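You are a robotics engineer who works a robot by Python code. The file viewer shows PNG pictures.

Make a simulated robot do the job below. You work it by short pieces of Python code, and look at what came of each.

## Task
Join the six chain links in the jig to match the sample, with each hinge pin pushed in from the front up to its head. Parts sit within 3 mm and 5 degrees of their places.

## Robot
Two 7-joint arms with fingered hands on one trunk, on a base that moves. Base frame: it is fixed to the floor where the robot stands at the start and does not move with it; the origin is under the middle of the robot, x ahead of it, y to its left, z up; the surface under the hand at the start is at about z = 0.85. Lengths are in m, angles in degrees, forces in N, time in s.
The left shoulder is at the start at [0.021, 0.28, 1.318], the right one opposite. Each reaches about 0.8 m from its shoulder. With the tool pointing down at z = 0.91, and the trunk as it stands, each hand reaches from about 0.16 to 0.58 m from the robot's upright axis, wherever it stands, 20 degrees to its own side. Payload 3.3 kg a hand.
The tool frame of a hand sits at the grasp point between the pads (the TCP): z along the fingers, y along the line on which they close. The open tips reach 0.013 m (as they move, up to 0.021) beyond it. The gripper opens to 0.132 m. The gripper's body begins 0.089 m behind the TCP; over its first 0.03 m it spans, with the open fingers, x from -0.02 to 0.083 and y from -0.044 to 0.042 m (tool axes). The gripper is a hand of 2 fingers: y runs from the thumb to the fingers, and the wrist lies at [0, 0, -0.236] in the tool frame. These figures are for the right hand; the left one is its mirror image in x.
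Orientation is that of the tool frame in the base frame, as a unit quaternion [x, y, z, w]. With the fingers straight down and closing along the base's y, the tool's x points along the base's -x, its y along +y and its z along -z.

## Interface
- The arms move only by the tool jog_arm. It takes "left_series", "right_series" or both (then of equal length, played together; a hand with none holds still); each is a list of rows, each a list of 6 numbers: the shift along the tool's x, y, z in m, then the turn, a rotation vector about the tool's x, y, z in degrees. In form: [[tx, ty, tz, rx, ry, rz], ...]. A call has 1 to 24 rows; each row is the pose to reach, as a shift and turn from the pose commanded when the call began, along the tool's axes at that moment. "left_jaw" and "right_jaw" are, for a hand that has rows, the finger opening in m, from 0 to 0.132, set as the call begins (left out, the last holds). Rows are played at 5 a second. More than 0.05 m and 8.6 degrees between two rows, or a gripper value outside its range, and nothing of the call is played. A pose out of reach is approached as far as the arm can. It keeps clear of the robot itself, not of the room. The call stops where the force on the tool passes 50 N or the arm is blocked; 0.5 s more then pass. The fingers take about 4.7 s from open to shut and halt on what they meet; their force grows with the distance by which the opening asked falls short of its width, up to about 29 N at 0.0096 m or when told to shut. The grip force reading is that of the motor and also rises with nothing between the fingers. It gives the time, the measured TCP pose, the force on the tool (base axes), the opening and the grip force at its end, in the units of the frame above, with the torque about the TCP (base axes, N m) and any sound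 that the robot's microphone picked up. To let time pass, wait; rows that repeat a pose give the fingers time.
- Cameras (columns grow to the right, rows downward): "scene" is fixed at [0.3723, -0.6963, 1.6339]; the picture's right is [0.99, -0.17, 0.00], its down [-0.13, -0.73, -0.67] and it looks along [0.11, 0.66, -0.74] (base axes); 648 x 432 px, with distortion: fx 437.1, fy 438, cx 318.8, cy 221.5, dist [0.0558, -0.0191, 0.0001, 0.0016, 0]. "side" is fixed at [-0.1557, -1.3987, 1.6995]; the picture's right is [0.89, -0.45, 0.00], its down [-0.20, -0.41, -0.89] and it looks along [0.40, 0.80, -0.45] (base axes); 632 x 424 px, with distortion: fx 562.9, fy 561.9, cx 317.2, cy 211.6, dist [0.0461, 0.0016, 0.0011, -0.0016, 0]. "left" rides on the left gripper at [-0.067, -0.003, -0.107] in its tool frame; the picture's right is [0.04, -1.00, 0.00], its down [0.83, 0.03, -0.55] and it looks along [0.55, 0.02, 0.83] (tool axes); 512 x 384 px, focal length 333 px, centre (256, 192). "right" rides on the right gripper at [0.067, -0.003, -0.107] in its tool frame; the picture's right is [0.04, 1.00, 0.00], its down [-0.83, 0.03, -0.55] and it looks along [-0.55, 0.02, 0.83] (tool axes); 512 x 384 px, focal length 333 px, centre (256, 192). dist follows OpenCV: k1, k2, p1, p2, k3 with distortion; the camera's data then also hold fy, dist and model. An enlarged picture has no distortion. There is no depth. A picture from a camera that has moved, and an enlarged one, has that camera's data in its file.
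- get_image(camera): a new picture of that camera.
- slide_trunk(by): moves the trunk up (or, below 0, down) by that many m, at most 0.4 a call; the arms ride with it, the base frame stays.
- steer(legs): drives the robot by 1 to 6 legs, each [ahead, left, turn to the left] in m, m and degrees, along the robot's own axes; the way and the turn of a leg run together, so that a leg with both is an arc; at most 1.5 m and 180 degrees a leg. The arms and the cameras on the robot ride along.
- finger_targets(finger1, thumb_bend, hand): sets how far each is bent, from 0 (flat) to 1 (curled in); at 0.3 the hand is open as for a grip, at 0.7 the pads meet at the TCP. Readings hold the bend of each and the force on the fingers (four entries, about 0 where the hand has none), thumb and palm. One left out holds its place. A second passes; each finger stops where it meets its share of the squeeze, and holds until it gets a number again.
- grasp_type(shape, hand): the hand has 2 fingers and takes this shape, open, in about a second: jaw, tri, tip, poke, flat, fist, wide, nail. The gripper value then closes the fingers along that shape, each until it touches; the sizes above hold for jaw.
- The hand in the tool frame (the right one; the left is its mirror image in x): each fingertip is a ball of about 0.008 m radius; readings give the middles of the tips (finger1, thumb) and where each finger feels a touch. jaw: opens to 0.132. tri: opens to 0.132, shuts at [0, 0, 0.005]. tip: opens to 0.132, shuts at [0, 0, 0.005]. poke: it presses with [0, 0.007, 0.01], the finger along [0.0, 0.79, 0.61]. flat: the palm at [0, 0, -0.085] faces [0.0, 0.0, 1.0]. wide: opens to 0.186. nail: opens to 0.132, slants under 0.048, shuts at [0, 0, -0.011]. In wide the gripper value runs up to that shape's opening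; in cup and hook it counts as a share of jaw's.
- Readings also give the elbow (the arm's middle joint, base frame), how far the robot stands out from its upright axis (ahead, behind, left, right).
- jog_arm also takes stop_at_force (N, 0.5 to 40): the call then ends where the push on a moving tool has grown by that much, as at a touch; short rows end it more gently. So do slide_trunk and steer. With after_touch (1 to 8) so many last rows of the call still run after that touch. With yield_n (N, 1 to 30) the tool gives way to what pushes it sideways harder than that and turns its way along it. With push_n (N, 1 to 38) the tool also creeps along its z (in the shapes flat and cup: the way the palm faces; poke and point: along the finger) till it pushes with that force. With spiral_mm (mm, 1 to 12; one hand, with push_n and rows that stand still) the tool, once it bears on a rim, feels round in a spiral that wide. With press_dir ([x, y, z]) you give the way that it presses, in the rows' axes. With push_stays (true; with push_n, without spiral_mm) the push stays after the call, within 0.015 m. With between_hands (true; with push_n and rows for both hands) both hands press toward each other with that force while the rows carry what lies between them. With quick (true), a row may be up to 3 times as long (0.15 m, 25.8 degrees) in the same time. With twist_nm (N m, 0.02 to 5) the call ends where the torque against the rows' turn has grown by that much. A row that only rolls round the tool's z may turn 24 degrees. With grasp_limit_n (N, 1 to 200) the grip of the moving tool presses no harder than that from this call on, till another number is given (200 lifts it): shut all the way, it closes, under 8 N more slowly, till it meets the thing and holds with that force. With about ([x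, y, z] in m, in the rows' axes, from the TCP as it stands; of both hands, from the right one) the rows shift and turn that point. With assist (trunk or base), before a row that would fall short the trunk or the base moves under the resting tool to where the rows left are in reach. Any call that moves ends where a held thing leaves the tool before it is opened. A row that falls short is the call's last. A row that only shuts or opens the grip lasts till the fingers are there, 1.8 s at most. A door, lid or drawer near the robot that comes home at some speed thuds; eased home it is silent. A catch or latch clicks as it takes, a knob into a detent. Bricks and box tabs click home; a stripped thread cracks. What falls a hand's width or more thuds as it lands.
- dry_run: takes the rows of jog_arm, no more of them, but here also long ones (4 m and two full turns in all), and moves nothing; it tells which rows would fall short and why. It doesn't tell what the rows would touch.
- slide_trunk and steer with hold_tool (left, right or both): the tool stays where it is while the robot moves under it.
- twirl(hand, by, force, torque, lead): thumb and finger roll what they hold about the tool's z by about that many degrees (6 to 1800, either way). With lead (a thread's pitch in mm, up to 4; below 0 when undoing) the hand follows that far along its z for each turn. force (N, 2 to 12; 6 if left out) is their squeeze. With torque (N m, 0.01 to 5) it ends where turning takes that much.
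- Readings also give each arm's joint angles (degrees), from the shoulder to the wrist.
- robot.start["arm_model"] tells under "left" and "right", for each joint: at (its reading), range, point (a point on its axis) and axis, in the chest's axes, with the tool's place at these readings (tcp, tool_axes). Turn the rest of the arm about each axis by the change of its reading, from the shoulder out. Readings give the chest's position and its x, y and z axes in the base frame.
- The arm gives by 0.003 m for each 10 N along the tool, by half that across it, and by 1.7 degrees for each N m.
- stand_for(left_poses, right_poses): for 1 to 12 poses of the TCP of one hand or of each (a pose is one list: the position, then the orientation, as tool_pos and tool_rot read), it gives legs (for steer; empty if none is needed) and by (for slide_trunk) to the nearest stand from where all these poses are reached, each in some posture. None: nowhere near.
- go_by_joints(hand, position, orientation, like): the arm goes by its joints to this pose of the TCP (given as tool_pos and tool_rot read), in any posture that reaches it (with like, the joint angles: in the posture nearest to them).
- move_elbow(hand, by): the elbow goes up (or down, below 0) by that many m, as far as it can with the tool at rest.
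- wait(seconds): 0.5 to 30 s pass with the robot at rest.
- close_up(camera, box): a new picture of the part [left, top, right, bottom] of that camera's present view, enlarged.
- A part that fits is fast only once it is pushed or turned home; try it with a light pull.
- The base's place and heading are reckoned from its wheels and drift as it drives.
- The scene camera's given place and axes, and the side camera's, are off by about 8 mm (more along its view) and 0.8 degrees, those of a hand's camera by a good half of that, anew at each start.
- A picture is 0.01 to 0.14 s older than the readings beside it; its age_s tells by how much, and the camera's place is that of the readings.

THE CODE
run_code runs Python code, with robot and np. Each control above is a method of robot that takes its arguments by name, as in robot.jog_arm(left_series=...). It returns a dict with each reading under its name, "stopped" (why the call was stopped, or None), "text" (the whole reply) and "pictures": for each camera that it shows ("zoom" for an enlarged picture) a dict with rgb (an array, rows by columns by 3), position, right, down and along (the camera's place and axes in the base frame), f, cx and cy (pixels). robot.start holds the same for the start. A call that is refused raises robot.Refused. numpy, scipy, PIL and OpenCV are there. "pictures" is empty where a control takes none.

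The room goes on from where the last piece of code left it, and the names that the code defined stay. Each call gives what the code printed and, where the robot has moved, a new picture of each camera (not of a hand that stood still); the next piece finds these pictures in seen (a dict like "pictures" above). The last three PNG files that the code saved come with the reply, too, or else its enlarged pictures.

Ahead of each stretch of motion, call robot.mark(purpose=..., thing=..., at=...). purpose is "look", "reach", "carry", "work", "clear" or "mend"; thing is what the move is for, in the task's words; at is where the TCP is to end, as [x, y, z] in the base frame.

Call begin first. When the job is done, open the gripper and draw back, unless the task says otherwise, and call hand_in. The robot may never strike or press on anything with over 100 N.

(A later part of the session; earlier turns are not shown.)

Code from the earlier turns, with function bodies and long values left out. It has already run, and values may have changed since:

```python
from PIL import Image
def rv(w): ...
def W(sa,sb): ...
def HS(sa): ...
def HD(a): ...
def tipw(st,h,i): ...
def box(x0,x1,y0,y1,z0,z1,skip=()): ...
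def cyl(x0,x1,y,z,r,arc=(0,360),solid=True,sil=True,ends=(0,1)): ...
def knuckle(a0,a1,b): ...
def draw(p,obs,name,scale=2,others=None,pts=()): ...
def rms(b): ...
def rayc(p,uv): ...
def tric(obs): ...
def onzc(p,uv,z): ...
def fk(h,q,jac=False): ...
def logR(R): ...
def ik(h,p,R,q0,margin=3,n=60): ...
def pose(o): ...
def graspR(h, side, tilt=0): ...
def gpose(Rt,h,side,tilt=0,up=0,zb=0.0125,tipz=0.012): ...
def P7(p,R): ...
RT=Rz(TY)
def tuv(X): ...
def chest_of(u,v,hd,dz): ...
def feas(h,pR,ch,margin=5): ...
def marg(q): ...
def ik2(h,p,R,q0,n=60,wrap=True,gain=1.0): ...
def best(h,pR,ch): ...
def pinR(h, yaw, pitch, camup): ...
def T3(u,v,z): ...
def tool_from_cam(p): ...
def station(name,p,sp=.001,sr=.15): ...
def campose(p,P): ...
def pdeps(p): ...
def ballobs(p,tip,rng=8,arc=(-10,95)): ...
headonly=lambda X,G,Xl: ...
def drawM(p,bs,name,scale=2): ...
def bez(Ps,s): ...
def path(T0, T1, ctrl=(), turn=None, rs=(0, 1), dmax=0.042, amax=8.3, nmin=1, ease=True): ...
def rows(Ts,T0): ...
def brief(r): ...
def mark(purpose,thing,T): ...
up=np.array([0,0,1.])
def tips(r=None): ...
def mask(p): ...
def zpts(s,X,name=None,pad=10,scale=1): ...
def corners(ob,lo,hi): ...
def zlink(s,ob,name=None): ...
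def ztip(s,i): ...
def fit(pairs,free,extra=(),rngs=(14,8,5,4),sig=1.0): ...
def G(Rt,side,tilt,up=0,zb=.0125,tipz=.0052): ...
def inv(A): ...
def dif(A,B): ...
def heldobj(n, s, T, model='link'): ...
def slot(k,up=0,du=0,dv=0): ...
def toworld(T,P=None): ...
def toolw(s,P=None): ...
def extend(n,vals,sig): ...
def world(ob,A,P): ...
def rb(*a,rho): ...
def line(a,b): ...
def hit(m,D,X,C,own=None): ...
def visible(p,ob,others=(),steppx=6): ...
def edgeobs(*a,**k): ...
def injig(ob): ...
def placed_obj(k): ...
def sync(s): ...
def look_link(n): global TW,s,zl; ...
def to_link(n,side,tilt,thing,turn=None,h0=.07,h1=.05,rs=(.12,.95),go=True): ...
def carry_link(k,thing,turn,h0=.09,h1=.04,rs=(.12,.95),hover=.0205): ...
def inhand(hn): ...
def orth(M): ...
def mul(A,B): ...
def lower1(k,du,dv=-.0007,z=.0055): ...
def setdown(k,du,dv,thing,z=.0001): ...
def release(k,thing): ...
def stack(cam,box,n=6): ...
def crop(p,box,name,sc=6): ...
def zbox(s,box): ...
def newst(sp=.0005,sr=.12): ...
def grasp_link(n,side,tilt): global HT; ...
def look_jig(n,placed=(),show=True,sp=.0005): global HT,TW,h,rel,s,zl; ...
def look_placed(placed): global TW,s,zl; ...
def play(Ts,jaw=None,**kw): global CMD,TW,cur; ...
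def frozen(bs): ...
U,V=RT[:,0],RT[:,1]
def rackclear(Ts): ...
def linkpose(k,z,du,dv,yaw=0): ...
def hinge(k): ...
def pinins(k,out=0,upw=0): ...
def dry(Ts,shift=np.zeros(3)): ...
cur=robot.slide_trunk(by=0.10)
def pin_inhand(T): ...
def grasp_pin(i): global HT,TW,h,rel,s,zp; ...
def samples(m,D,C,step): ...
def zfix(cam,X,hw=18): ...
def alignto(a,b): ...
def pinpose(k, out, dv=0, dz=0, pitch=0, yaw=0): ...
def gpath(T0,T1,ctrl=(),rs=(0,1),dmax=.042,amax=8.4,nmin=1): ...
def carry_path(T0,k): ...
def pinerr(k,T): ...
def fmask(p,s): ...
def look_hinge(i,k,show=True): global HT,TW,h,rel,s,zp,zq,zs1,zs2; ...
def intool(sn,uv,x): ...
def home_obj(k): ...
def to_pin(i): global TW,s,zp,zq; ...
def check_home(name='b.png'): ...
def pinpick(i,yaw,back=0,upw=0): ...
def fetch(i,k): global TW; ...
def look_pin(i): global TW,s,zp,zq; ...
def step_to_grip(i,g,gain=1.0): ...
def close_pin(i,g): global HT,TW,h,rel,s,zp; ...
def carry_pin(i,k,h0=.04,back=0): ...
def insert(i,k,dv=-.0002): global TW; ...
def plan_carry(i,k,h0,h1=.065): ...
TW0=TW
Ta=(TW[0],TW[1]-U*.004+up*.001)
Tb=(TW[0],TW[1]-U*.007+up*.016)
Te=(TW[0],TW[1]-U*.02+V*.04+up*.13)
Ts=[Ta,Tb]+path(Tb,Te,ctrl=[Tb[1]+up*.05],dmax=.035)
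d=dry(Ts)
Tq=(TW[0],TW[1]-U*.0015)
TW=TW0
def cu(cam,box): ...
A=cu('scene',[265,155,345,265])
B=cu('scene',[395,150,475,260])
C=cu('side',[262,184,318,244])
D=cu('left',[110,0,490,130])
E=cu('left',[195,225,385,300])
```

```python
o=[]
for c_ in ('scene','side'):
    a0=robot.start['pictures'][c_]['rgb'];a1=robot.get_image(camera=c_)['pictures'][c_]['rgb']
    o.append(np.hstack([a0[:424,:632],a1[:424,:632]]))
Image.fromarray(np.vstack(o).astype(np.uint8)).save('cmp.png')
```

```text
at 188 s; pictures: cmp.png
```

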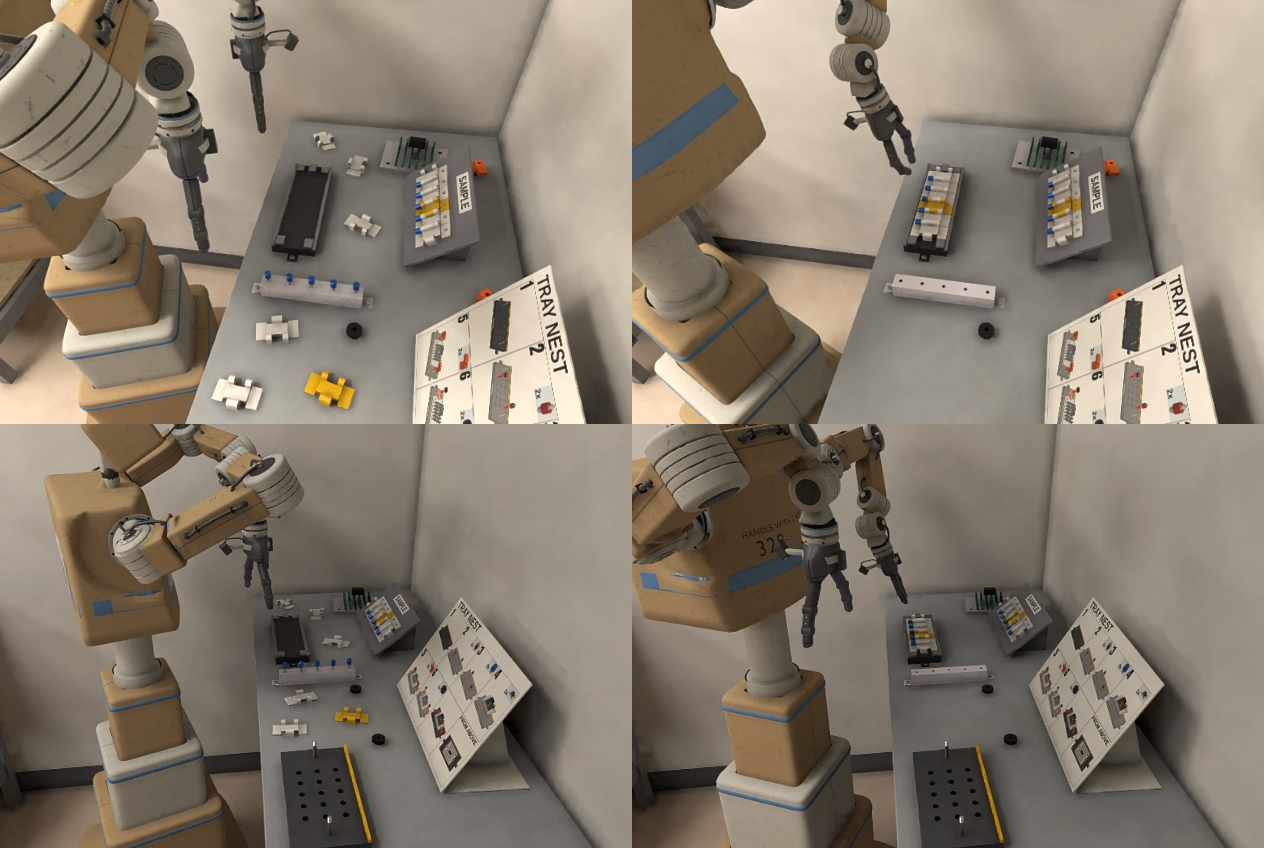

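Request:
hand_in()

```text
Handed in.
```

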